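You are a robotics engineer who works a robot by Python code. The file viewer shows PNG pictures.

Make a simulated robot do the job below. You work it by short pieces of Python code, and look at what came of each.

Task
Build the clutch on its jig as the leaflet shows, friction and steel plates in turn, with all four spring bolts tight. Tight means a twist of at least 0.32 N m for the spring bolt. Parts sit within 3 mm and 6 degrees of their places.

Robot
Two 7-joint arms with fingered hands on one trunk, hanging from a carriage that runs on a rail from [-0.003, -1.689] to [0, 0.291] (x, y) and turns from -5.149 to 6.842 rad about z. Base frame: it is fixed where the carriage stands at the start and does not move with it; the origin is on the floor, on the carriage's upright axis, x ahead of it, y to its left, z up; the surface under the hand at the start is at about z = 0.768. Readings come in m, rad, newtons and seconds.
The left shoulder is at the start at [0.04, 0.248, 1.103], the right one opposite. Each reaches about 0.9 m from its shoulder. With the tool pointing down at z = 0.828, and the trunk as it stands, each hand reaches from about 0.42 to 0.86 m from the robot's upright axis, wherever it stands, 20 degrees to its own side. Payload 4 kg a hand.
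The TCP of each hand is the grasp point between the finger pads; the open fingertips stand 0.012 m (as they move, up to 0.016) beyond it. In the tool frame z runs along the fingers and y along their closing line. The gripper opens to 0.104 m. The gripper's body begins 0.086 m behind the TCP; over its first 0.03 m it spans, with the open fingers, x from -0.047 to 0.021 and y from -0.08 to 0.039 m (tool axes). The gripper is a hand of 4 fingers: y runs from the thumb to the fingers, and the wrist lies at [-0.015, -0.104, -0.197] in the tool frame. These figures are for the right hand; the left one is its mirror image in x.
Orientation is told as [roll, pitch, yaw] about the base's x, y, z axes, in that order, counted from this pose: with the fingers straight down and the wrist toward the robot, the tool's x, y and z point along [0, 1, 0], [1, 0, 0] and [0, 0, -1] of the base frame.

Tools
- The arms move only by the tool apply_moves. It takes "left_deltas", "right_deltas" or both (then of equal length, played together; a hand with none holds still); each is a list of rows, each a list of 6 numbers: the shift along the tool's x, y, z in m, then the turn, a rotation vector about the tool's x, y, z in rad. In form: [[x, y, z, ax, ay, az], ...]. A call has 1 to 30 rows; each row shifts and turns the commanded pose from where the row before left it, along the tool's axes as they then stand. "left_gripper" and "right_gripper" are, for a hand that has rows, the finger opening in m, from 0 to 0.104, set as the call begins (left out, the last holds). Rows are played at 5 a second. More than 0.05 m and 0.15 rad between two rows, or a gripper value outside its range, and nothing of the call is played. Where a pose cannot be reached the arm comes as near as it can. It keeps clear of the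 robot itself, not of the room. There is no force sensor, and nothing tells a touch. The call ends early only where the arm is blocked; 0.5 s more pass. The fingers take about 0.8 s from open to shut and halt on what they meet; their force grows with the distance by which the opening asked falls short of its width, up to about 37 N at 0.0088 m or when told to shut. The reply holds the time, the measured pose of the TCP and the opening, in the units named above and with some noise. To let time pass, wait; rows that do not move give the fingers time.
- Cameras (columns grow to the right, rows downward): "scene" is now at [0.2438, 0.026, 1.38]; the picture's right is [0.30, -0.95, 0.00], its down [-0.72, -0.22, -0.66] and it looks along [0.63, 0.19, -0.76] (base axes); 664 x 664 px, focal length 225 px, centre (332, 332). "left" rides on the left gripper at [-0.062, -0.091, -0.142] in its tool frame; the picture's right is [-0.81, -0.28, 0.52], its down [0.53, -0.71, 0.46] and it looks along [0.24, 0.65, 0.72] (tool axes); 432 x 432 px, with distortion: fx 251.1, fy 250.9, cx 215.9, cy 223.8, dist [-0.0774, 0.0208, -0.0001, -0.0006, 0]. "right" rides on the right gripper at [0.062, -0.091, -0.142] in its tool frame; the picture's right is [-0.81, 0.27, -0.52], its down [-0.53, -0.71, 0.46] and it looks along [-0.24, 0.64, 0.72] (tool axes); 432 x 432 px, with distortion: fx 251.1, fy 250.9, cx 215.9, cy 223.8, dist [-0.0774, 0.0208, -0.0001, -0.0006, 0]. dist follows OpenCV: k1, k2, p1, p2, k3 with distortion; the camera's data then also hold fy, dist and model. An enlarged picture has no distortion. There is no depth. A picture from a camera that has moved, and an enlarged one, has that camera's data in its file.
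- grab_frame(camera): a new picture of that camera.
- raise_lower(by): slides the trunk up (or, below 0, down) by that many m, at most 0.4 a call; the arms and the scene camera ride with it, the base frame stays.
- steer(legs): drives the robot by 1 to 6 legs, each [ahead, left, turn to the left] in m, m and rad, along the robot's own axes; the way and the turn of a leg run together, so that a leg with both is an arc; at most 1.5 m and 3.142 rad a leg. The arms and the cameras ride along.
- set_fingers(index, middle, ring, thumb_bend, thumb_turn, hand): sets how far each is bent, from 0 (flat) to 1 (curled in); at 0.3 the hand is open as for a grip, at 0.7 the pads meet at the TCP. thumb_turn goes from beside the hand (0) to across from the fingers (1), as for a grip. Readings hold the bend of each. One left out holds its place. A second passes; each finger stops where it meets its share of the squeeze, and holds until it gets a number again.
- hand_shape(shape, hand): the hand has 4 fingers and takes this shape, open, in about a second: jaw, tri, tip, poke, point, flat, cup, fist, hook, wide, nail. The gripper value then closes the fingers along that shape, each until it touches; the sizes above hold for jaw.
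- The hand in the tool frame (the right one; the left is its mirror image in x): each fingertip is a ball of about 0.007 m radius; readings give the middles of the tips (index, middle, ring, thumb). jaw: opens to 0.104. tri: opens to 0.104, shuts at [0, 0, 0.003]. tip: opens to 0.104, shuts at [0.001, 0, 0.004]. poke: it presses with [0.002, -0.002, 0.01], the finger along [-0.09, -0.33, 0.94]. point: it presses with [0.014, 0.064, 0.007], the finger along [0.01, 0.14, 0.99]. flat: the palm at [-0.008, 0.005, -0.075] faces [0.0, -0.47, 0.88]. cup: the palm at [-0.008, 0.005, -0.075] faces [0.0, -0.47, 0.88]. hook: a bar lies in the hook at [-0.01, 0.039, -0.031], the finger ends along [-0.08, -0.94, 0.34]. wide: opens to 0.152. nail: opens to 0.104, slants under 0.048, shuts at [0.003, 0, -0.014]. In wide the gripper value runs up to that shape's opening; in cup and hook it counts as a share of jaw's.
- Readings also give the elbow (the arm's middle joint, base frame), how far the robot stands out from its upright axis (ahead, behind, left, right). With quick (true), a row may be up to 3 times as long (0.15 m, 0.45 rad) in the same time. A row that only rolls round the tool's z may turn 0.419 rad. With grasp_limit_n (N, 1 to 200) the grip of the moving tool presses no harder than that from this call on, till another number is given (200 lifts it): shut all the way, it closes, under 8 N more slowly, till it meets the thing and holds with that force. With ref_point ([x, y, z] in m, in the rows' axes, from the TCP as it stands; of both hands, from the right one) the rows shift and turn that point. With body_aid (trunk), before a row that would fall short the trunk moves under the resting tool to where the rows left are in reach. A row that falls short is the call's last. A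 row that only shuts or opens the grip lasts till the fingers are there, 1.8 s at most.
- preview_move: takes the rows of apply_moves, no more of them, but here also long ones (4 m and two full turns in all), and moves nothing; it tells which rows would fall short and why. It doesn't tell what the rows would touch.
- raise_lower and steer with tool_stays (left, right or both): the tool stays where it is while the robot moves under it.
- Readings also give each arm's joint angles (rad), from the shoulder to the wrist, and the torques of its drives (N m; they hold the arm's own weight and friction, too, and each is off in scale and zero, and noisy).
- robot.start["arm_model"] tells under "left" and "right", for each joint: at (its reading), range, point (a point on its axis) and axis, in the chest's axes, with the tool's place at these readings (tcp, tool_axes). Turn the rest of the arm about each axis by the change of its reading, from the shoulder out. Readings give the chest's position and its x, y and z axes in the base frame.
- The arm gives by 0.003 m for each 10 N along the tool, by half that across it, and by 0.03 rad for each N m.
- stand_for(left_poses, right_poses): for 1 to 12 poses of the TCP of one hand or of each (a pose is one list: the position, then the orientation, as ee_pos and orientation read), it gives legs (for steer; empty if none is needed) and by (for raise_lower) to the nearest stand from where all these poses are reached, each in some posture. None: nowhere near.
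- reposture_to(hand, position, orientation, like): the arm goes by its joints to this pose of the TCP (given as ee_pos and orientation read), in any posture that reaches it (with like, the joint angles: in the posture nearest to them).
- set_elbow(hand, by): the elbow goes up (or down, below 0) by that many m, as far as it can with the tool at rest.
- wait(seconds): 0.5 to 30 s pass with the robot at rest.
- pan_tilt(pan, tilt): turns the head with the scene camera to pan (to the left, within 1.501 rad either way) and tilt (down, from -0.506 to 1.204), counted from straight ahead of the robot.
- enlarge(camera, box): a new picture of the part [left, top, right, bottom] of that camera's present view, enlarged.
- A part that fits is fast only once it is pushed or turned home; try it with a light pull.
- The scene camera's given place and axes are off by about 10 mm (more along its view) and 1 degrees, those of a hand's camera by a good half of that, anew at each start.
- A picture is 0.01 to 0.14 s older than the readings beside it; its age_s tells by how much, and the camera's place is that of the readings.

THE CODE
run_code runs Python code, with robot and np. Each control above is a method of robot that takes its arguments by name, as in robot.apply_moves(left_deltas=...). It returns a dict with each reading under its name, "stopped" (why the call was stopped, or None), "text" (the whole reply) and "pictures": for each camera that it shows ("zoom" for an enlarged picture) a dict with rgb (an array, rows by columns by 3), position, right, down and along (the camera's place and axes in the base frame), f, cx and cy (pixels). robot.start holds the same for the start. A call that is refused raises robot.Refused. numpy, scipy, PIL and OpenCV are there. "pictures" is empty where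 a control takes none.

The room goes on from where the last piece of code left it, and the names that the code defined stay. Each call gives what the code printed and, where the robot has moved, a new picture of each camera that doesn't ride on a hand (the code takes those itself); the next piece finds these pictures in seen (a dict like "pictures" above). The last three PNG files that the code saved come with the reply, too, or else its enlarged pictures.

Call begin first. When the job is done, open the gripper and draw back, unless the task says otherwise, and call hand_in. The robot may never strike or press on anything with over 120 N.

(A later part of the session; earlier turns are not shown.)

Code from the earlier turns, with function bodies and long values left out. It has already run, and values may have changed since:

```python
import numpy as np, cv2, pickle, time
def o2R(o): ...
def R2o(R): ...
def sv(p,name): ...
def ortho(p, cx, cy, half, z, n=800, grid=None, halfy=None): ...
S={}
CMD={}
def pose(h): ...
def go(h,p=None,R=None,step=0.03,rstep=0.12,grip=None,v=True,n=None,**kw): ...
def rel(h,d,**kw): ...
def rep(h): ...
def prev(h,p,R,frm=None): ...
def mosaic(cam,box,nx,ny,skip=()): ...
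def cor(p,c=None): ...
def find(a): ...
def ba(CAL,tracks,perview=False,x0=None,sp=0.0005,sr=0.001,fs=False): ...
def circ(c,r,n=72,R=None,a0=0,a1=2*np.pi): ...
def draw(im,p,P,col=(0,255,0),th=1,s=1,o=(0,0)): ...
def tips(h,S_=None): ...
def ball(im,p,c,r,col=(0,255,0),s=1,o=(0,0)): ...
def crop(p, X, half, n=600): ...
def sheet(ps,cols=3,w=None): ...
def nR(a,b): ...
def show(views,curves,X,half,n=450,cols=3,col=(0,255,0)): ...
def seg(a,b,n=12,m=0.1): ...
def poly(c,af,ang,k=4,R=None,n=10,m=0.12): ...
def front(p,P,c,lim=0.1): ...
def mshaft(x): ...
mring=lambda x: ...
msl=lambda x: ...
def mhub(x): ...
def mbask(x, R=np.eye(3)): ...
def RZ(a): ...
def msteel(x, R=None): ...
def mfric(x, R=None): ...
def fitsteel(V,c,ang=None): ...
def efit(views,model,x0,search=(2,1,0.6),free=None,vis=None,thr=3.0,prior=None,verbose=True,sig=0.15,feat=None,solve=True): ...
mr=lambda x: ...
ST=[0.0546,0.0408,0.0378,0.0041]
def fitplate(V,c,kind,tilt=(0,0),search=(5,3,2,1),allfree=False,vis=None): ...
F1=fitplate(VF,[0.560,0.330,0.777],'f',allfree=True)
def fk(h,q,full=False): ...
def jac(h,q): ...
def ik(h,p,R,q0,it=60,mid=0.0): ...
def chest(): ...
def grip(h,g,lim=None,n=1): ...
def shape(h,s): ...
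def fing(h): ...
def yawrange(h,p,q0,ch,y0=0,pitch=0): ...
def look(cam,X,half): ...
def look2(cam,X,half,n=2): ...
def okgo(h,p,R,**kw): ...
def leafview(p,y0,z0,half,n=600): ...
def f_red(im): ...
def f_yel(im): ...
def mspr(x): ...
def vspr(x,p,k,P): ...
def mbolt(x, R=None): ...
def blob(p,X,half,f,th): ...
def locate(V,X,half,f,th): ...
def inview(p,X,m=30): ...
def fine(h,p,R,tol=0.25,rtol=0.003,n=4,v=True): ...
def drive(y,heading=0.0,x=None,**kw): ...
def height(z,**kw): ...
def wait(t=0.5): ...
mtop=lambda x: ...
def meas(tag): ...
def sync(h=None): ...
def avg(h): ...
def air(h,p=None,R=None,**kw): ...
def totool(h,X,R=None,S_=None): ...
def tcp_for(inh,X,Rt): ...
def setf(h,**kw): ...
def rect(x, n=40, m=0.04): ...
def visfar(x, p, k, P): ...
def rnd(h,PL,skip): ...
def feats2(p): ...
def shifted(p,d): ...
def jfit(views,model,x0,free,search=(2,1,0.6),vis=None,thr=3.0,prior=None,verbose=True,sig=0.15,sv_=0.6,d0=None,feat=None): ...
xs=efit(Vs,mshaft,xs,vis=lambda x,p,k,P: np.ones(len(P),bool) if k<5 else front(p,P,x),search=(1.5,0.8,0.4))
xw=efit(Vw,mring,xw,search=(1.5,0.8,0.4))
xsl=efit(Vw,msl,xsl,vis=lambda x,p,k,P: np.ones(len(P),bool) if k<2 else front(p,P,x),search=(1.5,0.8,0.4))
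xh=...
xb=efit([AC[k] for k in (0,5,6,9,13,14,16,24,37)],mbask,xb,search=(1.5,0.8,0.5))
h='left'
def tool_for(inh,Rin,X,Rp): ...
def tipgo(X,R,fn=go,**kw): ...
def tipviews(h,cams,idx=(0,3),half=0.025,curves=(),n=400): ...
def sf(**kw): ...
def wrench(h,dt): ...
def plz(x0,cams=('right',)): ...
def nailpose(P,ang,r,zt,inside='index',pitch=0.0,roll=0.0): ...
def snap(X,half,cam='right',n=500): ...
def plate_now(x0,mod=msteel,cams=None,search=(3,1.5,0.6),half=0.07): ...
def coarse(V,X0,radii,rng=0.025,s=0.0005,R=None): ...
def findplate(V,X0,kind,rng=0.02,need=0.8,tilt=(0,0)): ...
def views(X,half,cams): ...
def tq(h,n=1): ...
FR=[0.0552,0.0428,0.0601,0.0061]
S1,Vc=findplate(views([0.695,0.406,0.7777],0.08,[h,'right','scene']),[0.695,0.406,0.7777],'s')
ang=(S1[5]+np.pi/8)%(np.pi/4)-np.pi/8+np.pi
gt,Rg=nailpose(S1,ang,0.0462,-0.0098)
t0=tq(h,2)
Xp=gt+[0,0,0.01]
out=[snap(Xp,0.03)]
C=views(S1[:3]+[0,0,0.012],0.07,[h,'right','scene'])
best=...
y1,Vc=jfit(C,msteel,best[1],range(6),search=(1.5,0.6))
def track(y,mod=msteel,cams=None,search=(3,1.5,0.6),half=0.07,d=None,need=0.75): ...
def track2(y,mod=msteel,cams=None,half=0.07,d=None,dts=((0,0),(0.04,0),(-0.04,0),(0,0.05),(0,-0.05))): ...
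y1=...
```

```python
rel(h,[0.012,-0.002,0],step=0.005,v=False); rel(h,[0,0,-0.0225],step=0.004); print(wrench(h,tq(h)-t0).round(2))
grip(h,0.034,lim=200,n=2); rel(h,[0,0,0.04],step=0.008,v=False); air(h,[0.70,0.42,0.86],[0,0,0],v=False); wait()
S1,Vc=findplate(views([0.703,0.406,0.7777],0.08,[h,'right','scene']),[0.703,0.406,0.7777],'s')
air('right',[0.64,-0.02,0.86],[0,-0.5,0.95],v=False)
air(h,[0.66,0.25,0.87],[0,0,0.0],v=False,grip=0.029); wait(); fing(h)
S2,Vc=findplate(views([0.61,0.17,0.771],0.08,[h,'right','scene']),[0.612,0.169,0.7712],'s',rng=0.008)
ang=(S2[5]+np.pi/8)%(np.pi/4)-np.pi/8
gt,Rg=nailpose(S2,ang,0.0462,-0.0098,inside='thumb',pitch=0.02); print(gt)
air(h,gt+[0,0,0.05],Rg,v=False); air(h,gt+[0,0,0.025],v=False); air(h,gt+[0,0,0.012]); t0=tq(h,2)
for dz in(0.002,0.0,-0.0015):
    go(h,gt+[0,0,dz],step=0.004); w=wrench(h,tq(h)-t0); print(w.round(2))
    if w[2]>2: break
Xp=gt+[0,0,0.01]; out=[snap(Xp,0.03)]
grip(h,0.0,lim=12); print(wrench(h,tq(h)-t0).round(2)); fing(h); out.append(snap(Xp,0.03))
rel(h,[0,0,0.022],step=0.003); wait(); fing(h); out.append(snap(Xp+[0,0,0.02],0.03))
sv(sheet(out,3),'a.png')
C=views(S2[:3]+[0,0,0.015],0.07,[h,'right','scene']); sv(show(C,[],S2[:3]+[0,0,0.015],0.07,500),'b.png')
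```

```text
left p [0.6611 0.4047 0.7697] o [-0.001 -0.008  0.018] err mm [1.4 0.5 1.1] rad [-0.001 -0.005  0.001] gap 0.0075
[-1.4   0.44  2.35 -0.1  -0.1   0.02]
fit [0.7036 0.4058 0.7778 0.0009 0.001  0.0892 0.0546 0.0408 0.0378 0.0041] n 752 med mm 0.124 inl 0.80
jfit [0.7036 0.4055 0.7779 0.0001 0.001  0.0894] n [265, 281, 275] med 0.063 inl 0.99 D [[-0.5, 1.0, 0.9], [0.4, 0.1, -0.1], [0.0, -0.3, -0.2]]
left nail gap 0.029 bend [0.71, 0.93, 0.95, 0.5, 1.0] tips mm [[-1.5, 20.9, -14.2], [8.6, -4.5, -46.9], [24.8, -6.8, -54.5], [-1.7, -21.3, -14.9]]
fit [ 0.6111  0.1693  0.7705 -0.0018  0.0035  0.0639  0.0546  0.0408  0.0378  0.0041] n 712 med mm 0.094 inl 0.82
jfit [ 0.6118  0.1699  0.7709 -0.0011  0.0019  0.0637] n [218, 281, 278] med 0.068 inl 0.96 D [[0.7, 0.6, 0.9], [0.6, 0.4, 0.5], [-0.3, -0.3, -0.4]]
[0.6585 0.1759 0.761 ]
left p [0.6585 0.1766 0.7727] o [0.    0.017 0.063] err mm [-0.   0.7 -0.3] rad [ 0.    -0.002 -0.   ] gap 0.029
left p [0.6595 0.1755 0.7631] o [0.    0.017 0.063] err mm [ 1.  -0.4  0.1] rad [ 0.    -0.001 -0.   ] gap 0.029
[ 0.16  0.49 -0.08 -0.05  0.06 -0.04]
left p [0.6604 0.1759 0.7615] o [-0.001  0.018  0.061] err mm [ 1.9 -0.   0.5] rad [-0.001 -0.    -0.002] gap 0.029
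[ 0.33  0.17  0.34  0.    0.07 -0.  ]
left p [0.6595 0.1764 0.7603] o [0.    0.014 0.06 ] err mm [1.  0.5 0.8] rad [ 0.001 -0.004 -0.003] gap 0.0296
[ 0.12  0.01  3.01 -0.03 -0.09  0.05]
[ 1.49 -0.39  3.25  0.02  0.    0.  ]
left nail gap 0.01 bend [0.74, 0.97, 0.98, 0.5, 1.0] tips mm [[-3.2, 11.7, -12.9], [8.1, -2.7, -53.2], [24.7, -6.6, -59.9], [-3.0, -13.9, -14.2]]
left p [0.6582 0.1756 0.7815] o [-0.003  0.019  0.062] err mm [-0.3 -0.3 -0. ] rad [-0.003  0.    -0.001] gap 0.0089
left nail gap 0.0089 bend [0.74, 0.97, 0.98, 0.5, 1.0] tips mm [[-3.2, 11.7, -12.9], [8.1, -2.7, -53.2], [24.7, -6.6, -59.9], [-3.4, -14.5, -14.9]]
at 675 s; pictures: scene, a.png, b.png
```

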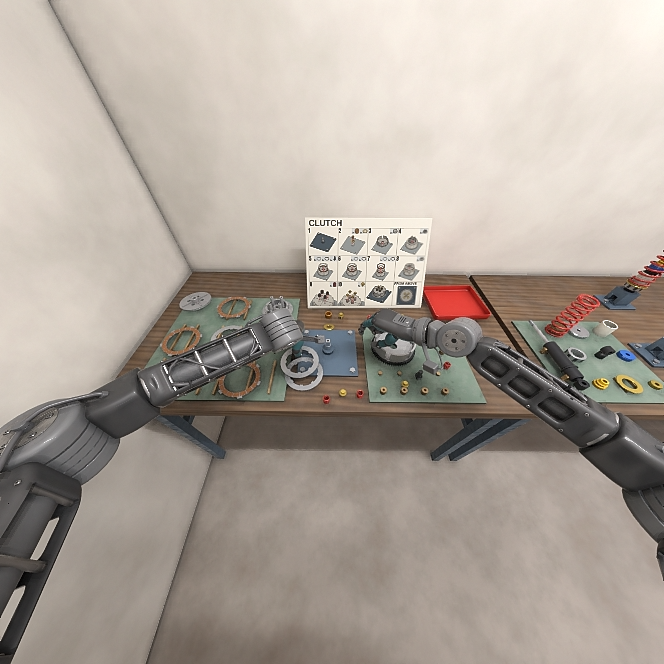

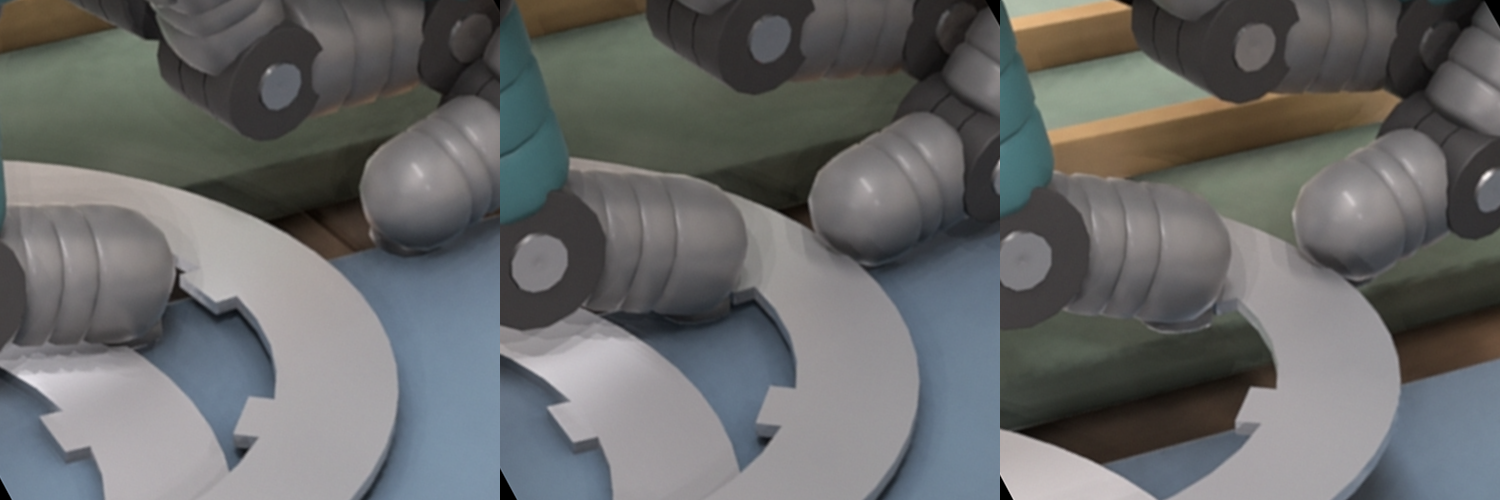

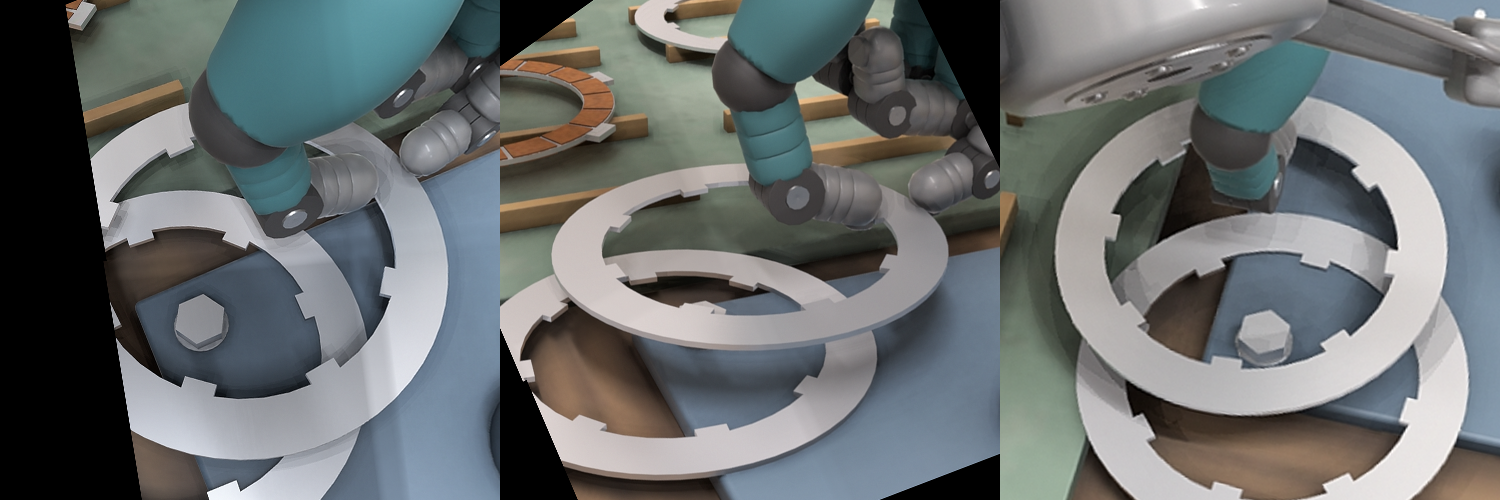

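```python
y1=track2(S2,d=[0,0,0.017],dts=((0,0),(0,-0.05),(0,-0.1)))
inh,Rin=totool(h,y1[:3],nR(y1[3],y1[4])@RZ(y1[5])); print(inh*1000,Rin)
Rt=o2R([0,0.03,R2o(CMD[h][1])[2]-y1[5]]); pt=np.array([0.694,0.2715,0.7779])-Rt@inh; print(pt)
air(h,CMD[h][0]+[0,0,0.025],step=0.008,v=False)
air(h,pt+[0,0,0.035],Rt,step=0.012,rstep=0.03,v=False); air(h,pt+[0,0,0.015],Rt,step=0.008); t0=tq(h,2)
y1[:3]=pose(h)[0]+pose(h)[1]@inh; y1[5]=0; y1=track2(y1)
pz=y1[2]-0.046*y1[4]; print('pinch z',pz)
rel(h,[0.694-y1[0],0.2715-y1[1],0.7781-pz],step=0.004); print(wrench(h,tq(h)-t0).round(2))
grip(h,0.03,lim=200,n=2); print(wrench(h,tq(h)-t0).round(2)); rel(h,[0,0,0.04],step=0.008,v=False); air(h,[0.68,0.30,0.86],[0,0,0],v=False); wait()
S2,Vc=findplate(views([0.694,0.2715,0.7777],0.08,[h,'right','scene']),[0.694,0.2715,0.7777],'s')
S3,Vd=findplate(views([0.584,0.157,0.77],0.08,[h,'right','scene']),[0.584,0.157,0.7698],'s')
sv(np.vstack([show(Vc,msteel(S2),S2[:3],0.07,500),show(Vd,msteel(S3),S3[:3],0.07,500)]),'b.png')
```

```text
jfit [ 0.6109  0.1693  0.79   -0.0168 -0.0029  0.0722] n [188, 253, 255] med 0.084 inl 0.83 D [[1.0, -0.2, 0.2], [-0.5, 0.5, 0.4], [-0.1, -0.1, -0.2]]
[ -3.3417 -47.8978  -7.545 ] [[ 0.0101  0.9999  0.014 ]
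 [ 0.9997 -0.0098 -0.0209]
 [-0.0207  0.0142 -0.9997]]
[0.7417 0.2744 0.7689]
left p [0.7423 0.2739 0.7838] o [ 0.     0.027 -0.009] err mm [ 0.6 -0.5 -0.1] rad [-0.    -0.003 -0.   ] gap 0.0089
jfit [ 0.6944  0.2723  0.7922 -0.0137 -0.0017 -0.012 ] n [190, 246, 245] med 0.069 inl 0.89 D [[-0.2, -0.1, -0.2], [-0.1, 0.4, 0.4], [0.1, -0.1, -0.1]]
pinch z 0.7922490245495794
left p [0.741  0.2746 0.7714] o [ 0.     0.028 -0.008] err mm [-0.4  1.1  1.7] rad [-0.    -0.001  0.001] gap 0.0089
[ 0.47 -0.19 -0.05  0.02  0.06  0.02]
[-0.43  0.15  0.57 -0.02 -0.06  0.01]
fit [ 0.6938  0.2726  0.777  -0.0037 -0.0033  0.7402  0.0546  0.0408  0.0378  0.0041] n 722 med mm 0.145 inl 0.67
jfit [ 0.6944  0.2724  0.7776 -0.0001  0.0003  0.7412] n [281, 281, 278] med 0.059 inl 0.97 D [[0.7, -0.1, 0.2], [-0.5, 0.5, 0.6], [-0.0, -0.1, -0.2]]
fit [ 0.5846  0.1567  0.7687  0.0023 -0.001   0.7042  0.0546  0.0408  0.0378  0.0041] n 574 med mm 0.098 inl 0.93
jfit [ 0.584   0.1565  0.7697 -0.0001 -0.0001  0.7037] n [24, 273, 281] med 0.040 inl 1.00 D [[0.5, -0.0, 0.1], [-0.3, 0.4, 0.6], [-0.0, -0.1, -0.2]]
at 688 s; pictures: scene, b.png
```

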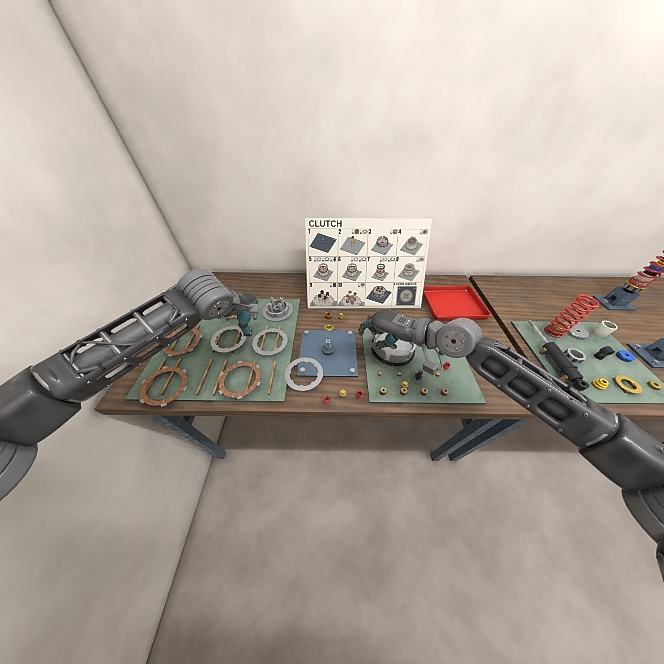

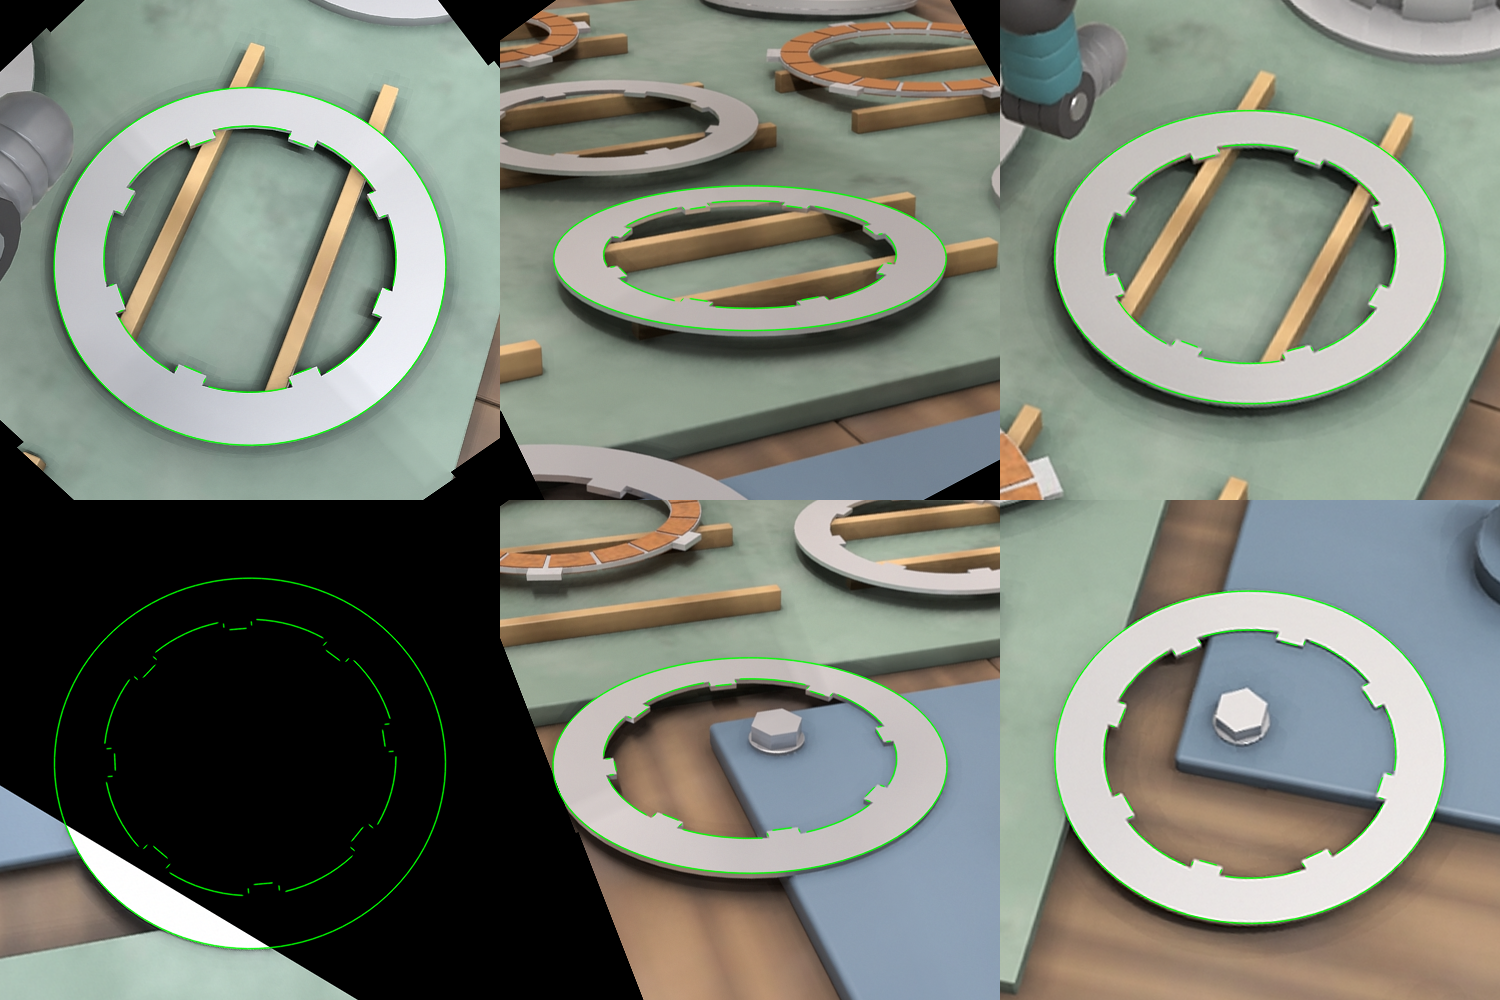

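```python
import inspect, os
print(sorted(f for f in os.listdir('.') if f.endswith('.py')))
import re
src={}
for f in sorted([f for f in os.listdir('.') if f.startswith('lib') and f.endswith('.py')], key=lambda f:os.path.getmtime(f)):
    t=open(f).read()
    for m in re.finditer(r'^def (\w+)\(.*?(?=^\S|\Z)',t,re.S|re.M):
        pass
    parts=re.split(r'\n(?=\S)',t)
    for p_ in parts:
        m=re.match(r'def (\w+)',p_)
        if m: src[m.group(1)]=p_
for n in 'upd pose sync avg err rep o2R R2o nR go rel air prev play setf tips wait tq wrench drive height totool tool_for tcp_for nailpose'.split():
    print(src.get(n,'## missing '+n))
```

```text
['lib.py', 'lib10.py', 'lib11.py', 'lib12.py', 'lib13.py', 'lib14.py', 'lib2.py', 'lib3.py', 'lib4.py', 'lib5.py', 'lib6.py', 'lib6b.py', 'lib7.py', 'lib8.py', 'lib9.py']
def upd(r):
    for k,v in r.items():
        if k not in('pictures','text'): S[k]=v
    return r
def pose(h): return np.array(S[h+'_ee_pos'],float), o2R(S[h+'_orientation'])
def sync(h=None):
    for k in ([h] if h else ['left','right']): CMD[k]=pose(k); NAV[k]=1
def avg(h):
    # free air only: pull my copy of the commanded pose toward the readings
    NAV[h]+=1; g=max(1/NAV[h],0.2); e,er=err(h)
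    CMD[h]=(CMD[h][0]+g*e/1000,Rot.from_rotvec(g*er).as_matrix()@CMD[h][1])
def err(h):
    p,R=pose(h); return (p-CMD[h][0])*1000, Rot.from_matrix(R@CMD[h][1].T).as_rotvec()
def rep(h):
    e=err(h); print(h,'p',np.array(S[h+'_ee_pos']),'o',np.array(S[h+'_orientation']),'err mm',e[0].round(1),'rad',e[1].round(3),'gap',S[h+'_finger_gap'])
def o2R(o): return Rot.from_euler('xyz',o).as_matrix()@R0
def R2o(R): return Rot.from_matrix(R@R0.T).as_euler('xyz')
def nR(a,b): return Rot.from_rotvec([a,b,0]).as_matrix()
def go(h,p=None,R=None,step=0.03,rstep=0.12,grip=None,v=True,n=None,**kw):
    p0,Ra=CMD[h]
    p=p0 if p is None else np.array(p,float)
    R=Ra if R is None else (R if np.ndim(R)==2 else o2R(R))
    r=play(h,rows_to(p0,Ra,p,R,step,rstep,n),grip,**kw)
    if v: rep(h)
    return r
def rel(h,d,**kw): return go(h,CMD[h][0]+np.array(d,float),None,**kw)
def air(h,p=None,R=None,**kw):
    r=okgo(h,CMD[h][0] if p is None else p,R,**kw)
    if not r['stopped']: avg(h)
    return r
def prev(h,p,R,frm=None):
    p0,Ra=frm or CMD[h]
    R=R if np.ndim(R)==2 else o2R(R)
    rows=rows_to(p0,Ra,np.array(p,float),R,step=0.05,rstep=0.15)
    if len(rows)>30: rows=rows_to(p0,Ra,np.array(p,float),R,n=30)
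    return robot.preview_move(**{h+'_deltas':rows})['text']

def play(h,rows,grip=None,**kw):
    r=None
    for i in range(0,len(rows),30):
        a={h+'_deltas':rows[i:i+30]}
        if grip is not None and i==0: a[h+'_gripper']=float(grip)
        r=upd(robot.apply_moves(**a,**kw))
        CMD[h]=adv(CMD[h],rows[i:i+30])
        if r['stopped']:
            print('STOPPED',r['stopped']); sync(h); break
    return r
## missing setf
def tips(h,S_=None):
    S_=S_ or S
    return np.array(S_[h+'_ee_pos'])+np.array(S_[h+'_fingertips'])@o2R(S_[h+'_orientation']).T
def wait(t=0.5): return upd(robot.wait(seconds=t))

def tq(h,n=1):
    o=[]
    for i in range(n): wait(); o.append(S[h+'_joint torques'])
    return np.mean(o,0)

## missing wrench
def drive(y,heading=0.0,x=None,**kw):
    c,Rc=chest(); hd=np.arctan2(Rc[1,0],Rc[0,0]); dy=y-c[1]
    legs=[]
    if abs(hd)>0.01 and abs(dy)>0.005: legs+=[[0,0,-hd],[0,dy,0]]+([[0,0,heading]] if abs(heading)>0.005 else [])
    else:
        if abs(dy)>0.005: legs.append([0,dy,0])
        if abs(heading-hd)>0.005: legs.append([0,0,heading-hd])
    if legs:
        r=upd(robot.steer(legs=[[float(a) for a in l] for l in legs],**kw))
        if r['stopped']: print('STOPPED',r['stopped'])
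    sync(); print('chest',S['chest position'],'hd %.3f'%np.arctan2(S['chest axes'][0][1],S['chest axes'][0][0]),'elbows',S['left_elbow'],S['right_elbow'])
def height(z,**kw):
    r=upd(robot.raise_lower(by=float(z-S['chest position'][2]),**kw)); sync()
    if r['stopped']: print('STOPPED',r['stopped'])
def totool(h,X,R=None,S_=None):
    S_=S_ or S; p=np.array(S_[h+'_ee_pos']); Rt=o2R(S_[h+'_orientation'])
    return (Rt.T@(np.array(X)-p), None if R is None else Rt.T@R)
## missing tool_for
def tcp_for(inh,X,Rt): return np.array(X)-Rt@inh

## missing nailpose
at 688 s; pictures: none, as the robot has not moved
```

```python
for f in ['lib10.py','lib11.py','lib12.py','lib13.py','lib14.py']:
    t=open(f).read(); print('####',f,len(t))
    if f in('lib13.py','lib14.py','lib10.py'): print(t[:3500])
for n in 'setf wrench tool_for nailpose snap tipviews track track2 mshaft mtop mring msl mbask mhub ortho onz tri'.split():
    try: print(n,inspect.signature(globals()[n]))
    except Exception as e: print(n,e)
print(xs,xw,xsl,xb,xh,sep='\n')
p=mosaic('scene',[150,150,560,560],3,3)
sv(ortho(cor(p),0.70,0.1,0.28,0.772,n=1400,hy=0.56,grid=0.05) if 'hy' in inspect.signature(ortho).parameters else p,'a.png')
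```

```text
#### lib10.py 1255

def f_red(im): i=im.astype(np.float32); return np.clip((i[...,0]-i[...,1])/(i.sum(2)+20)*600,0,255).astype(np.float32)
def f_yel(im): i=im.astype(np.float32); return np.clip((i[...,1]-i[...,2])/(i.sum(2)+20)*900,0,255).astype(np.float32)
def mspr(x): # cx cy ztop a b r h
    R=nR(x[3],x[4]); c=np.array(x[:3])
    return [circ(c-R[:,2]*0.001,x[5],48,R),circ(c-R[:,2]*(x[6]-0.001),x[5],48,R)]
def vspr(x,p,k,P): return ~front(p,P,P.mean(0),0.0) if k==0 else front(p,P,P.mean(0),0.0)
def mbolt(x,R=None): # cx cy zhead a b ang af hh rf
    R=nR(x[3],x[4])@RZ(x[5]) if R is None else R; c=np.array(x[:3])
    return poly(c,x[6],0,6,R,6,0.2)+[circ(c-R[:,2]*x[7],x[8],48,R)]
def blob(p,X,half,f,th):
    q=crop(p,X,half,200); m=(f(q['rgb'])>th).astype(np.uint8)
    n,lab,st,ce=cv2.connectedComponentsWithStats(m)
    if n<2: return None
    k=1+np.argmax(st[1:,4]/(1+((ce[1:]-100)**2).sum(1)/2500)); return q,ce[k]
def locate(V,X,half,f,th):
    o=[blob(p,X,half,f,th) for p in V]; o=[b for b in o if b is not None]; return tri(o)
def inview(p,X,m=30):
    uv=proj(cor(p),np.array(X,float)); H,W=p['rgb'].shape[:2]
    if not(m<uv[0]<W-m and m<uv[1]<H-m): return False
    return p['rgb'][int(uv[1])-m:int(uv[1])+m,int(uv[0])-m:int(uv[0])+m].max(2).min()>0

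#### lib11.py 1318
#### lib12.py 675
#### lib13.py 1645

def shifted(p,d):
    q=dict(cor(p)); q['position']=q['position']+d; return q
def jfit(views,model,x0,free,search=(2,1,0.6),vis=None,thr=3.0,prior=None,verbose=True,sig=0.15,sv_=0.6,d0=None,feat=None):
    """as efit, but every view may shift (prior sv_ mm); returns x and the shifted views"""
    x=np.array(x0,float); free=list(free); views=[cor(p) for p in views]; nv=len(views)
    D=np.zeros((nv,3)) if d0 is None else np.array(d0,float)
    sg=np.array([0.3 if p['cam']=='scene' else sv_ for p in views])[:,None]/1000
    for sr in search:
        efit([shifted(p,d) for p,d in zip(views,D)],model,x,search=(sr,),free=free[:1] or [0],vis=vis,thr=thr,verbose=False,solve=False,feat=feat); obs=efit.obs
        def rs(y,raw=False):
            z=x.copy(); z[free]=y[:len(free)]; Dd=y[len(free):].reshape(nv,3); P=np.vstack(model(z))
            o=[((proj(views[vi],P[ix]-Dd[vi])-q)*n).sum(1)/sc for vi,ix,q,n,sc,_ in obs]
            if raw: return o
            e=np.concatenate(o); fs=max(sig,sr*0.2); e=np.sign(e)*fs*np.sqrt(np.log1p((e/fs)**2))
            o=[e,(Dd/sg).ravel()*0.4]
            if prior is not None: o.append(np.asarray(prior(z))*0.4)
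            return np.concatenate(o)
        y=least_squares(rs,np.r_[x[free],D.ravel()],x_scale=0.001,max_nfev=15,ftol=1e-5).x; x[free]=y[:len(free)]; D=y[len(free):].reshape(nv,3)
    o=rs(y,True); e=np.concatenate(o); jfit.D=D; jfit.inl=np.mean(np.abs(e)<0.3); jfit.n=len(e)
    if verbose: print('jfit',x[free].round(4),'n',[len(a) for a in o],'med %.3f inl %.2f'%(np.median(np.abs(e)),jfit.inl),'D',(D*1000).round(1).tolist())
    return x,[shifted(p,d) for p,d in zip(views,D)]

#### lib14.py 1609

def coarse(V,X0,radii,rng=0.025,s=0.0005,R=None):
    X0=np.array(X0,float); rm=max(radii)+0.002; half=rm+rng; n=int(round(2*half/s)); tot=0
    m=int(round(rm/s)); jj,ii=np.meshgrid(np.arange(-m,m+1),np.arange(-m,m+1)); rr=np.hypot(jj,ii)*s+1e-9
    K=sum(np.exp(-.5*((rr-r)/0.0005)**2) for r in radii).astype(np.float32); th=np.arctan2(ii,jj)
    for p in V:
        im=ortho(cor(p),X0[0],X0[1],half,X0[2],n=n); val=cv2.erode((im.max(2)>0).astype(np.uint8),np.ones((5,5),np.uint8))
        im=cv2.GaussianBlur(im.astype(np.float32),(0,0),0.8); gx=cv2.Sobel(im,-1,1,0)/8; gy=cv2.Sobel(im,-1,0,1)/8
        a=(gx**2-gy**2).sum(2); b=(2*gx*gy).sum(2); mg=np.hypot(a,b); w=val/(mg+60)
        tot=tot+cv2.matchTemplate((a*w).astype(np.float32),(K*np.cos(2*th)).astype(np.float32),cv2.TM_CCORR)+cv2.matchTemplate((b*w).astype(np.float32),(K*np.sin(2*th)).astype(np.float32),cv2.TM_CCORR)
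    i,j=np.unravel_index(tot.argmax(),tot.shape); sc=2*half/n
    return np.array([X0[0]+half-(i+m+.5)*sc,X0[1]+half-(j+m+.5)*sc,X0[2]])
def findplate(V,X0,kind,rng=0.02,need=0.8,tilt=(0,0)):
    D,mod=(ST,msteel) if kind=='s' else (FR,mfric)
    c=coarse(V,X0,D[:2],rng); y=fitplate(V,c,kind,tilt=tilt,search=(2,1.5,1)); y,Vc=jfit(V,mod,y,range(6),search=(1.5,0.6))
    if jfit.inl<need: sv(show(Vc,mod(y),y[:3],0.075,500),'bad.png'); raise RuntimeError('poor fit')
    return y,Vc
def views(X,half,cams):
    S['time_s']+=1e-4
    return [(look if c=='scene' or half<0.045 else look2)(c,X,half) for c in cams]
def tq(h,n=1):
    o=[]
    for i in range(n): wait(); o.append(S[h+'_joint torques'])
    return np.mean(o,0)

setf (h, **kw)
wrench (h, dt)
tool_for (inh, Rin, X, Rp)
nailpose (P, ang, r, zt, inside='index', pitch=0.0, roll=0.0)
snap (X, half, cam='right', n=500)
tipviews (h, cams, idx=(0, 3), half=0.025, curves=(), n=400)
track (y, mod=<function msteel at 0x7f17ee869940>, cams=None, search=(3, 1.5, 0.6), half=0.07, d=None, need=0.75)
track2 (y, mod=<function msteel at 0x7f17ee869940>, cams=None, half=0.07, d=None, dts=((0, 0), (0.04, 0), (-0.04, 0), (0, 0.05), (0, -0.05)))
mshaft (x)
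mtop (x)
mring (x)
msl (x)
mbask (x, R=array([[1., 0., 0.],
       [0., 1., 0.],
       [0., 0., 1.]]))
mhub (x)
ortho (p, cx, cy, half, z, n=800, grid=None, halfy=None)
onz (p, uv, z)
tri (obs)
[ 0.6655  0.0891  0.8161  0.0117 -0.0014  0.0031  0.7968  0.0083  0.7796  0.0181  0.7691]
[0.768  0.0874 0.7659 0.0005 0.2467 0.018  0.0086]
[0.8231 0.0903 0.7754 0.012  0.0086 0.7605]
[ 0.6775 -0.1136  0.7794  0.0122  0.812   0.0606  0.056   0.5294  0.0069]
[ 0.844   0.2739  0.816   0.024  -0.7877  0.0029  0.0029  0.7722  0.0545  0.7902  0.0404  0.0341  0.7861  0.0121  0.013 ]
at 688 s; pictures: a.png
```

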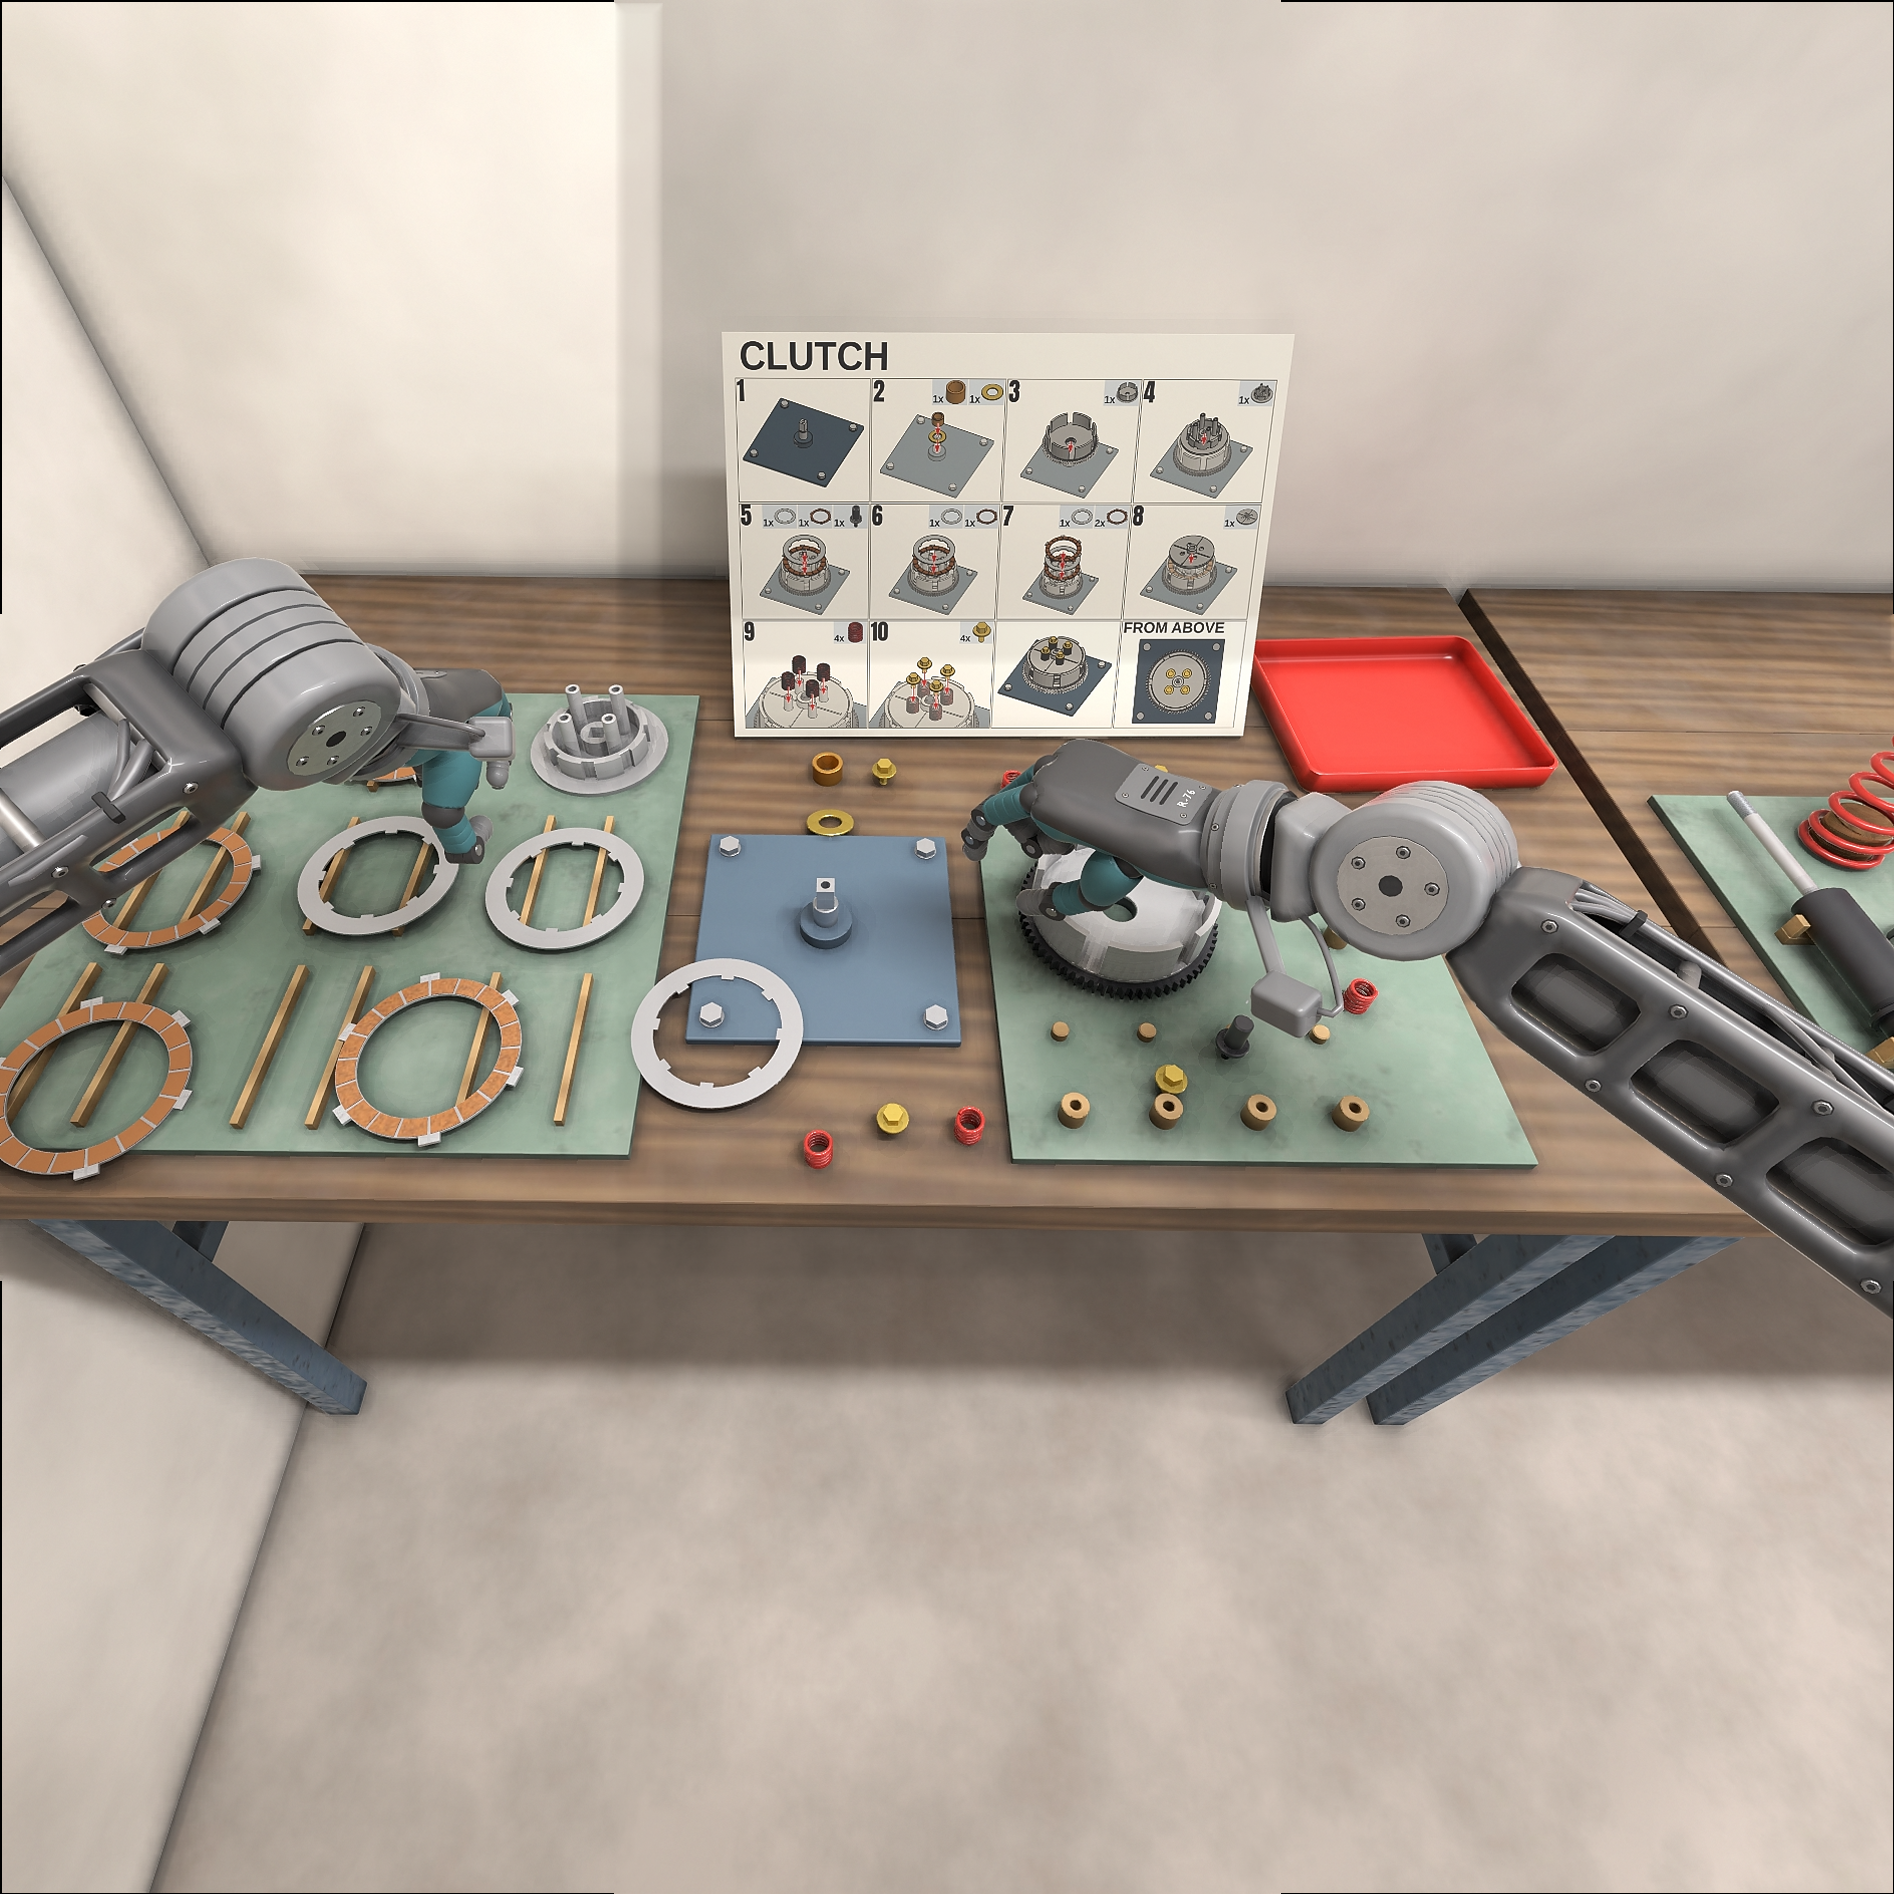

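```python
im=ortho(cor(p),0.62,0.37,0.15,0.776,n=1500,grid=0.02,halfy=0.27) 
print(im.shape)
sv(im,'a.png')
print(S1,S2,S3,F1,sep='\n')
pp,RR=nailpose(F1,F1[5]+np.pi,0.0515,-0.0098); print(pp,R2o(RR))
V=views([0.6655,0.0891,0.80],0.03,['scene','right','left'])
sv(sheet([crop(v,[0.6655,0.0891,0.80],0.028,600) for v in V]),'b.png')
print(FR,ST)
```

```text
(833, 1500, 3)
[0.7036 0.4055 0.7779 0.0001 0.001  0.0894 0.0546 0.0408 0.0378 0.0041]
[ 0.6944  0.2724  0.7776 -0.0001  0.0003  0.7412  0.0546  0.0408  0.0378  0.0041]
[ 0.584   0.1565  0.7697 -0.0001 -0.0001  0.7037  0.0546  0.0408  0.0378  0.0041]
[ 0.5593  0.3299  0.7779 -0.0061 -0.0041  0.2651  0.0552  0.0428  0.0601  0.0061]
[0.5098 0.3196 0.768 ] [0.     0.     0.2651]
[0.0552, 0.0428, 0.0601, 0.0061] [0.0546, 0.0408, 0.0378, 0.0041]
at 688 s; pictures: a.png, b.png
```

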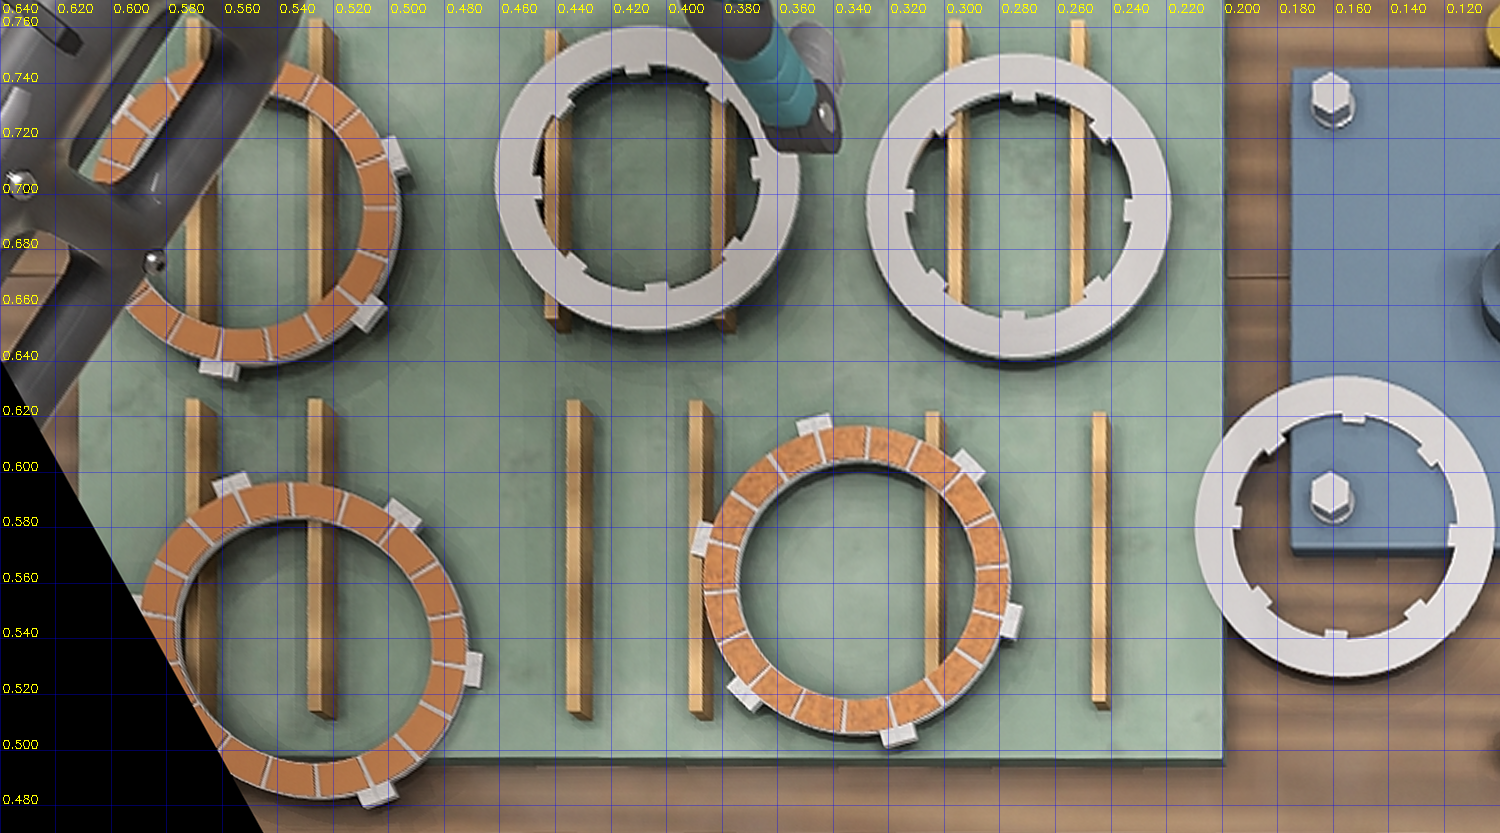

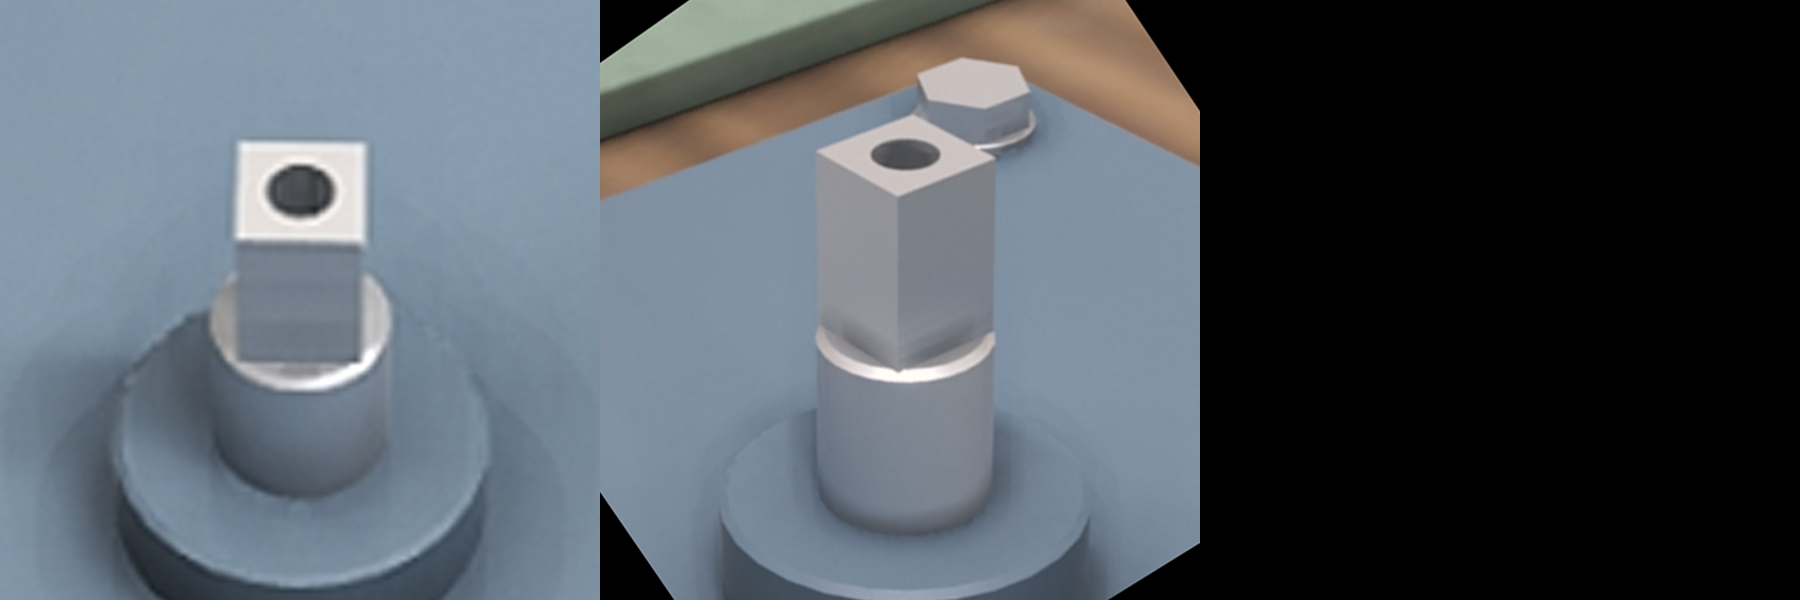

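```python
h='left'
print(prev('right',[0.52,0.15,0.85],[0,-0.5,1.2]))
air('right',[0.56,0.08,0.88],[0,-0.5,1.1])
air('right',[0.53,0.16,0.85],[0,-0.5,1.2])
pp,RR=nailpose(F1,F1[5]+np.pi,0.0515,-0.0112); pp[2]=0.7678
print(prev(h,pp+[0,0,0.05],RR))
air(h,pp+[0,0,0.05],RR,grip=0.029)
air(h,pp+[0,0,0.012],RR)
V=views(F1[:3],0.07,['scene','right','left'])
y,Vc=jfit(V,mfric,F1,range(6),search=(2,1,0.6))
sv(show(Vc,mfric(y),y[:3],0.075,600),'a.png'); fing(h); print(S['left_joint angles'] if 'left_joint angles' in S else list(S))
```

```text
every row is in reach
right fingertips at the last pose, as now bent (base frame): [[0.528, 0.17, 0.857], [0.519, 0.122, 0.889], [0.531, 0.11, 0.896], [0.513, 0.132, 0.836]]
right p [0.5592 0.0817 0.8803] o [-0.007 -0.498  1.102] err mm [-0.8  1.7  0.3] rad [-0.005 -0.005 -0.001] gap 0.0272
right p [0.5315 0.1598 0.8494] o [ 0.002 -0.499  1.197] err mm [ 1.5 -0.2 -0.6] rad [-0.     0.002 -0.002] gap 0.0272
every row is in reach
left fingertips at the last pose, as now bent (base frame): [[0.532, 0.324, 0.832], [0.504, 0.326, 0.867], [0.497, 0.342, 0.875], [0.488, 0.312, 0.834]]
left p [0.5106 0.321  0.8194] o [-0.001  0.     0.265] err mm [0.8 1.4 1.6] rad [-0.001 -0.    -0.   ] gap 0.0298
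left p [0.5104 0.3199 0.7796] o [0.    0.006 0.263] err mm [ 0.6  0.3 -0.2] rad [-0.002  0.006 -0.002] gap 0.0298
jfit [ 0.56    0.3306  0.7779 -0.0031 -0.0183  0.2687] n [202, 234, 209] med 0.212 inl 0.62 D [[0.1, 0.0, 0.1], [0.3, -0.0, -0.0], [-0.8, -0.0, -0.6]]
left nail gap 0.0298 bend [0.7, 0.93, 0.95, 0.5, 1.0] tips mm [[-1.3, 21.7, -14.1], [7.8, -4.0, -47.7], [24.5, -6.8, -56.4], [-2.8, -21.0, -14.7]]
[1.204, 1.073, -1.408, 2.15, 0.705, -1.396, 1.401]
at 693 s; pictures: scene, a.png
```

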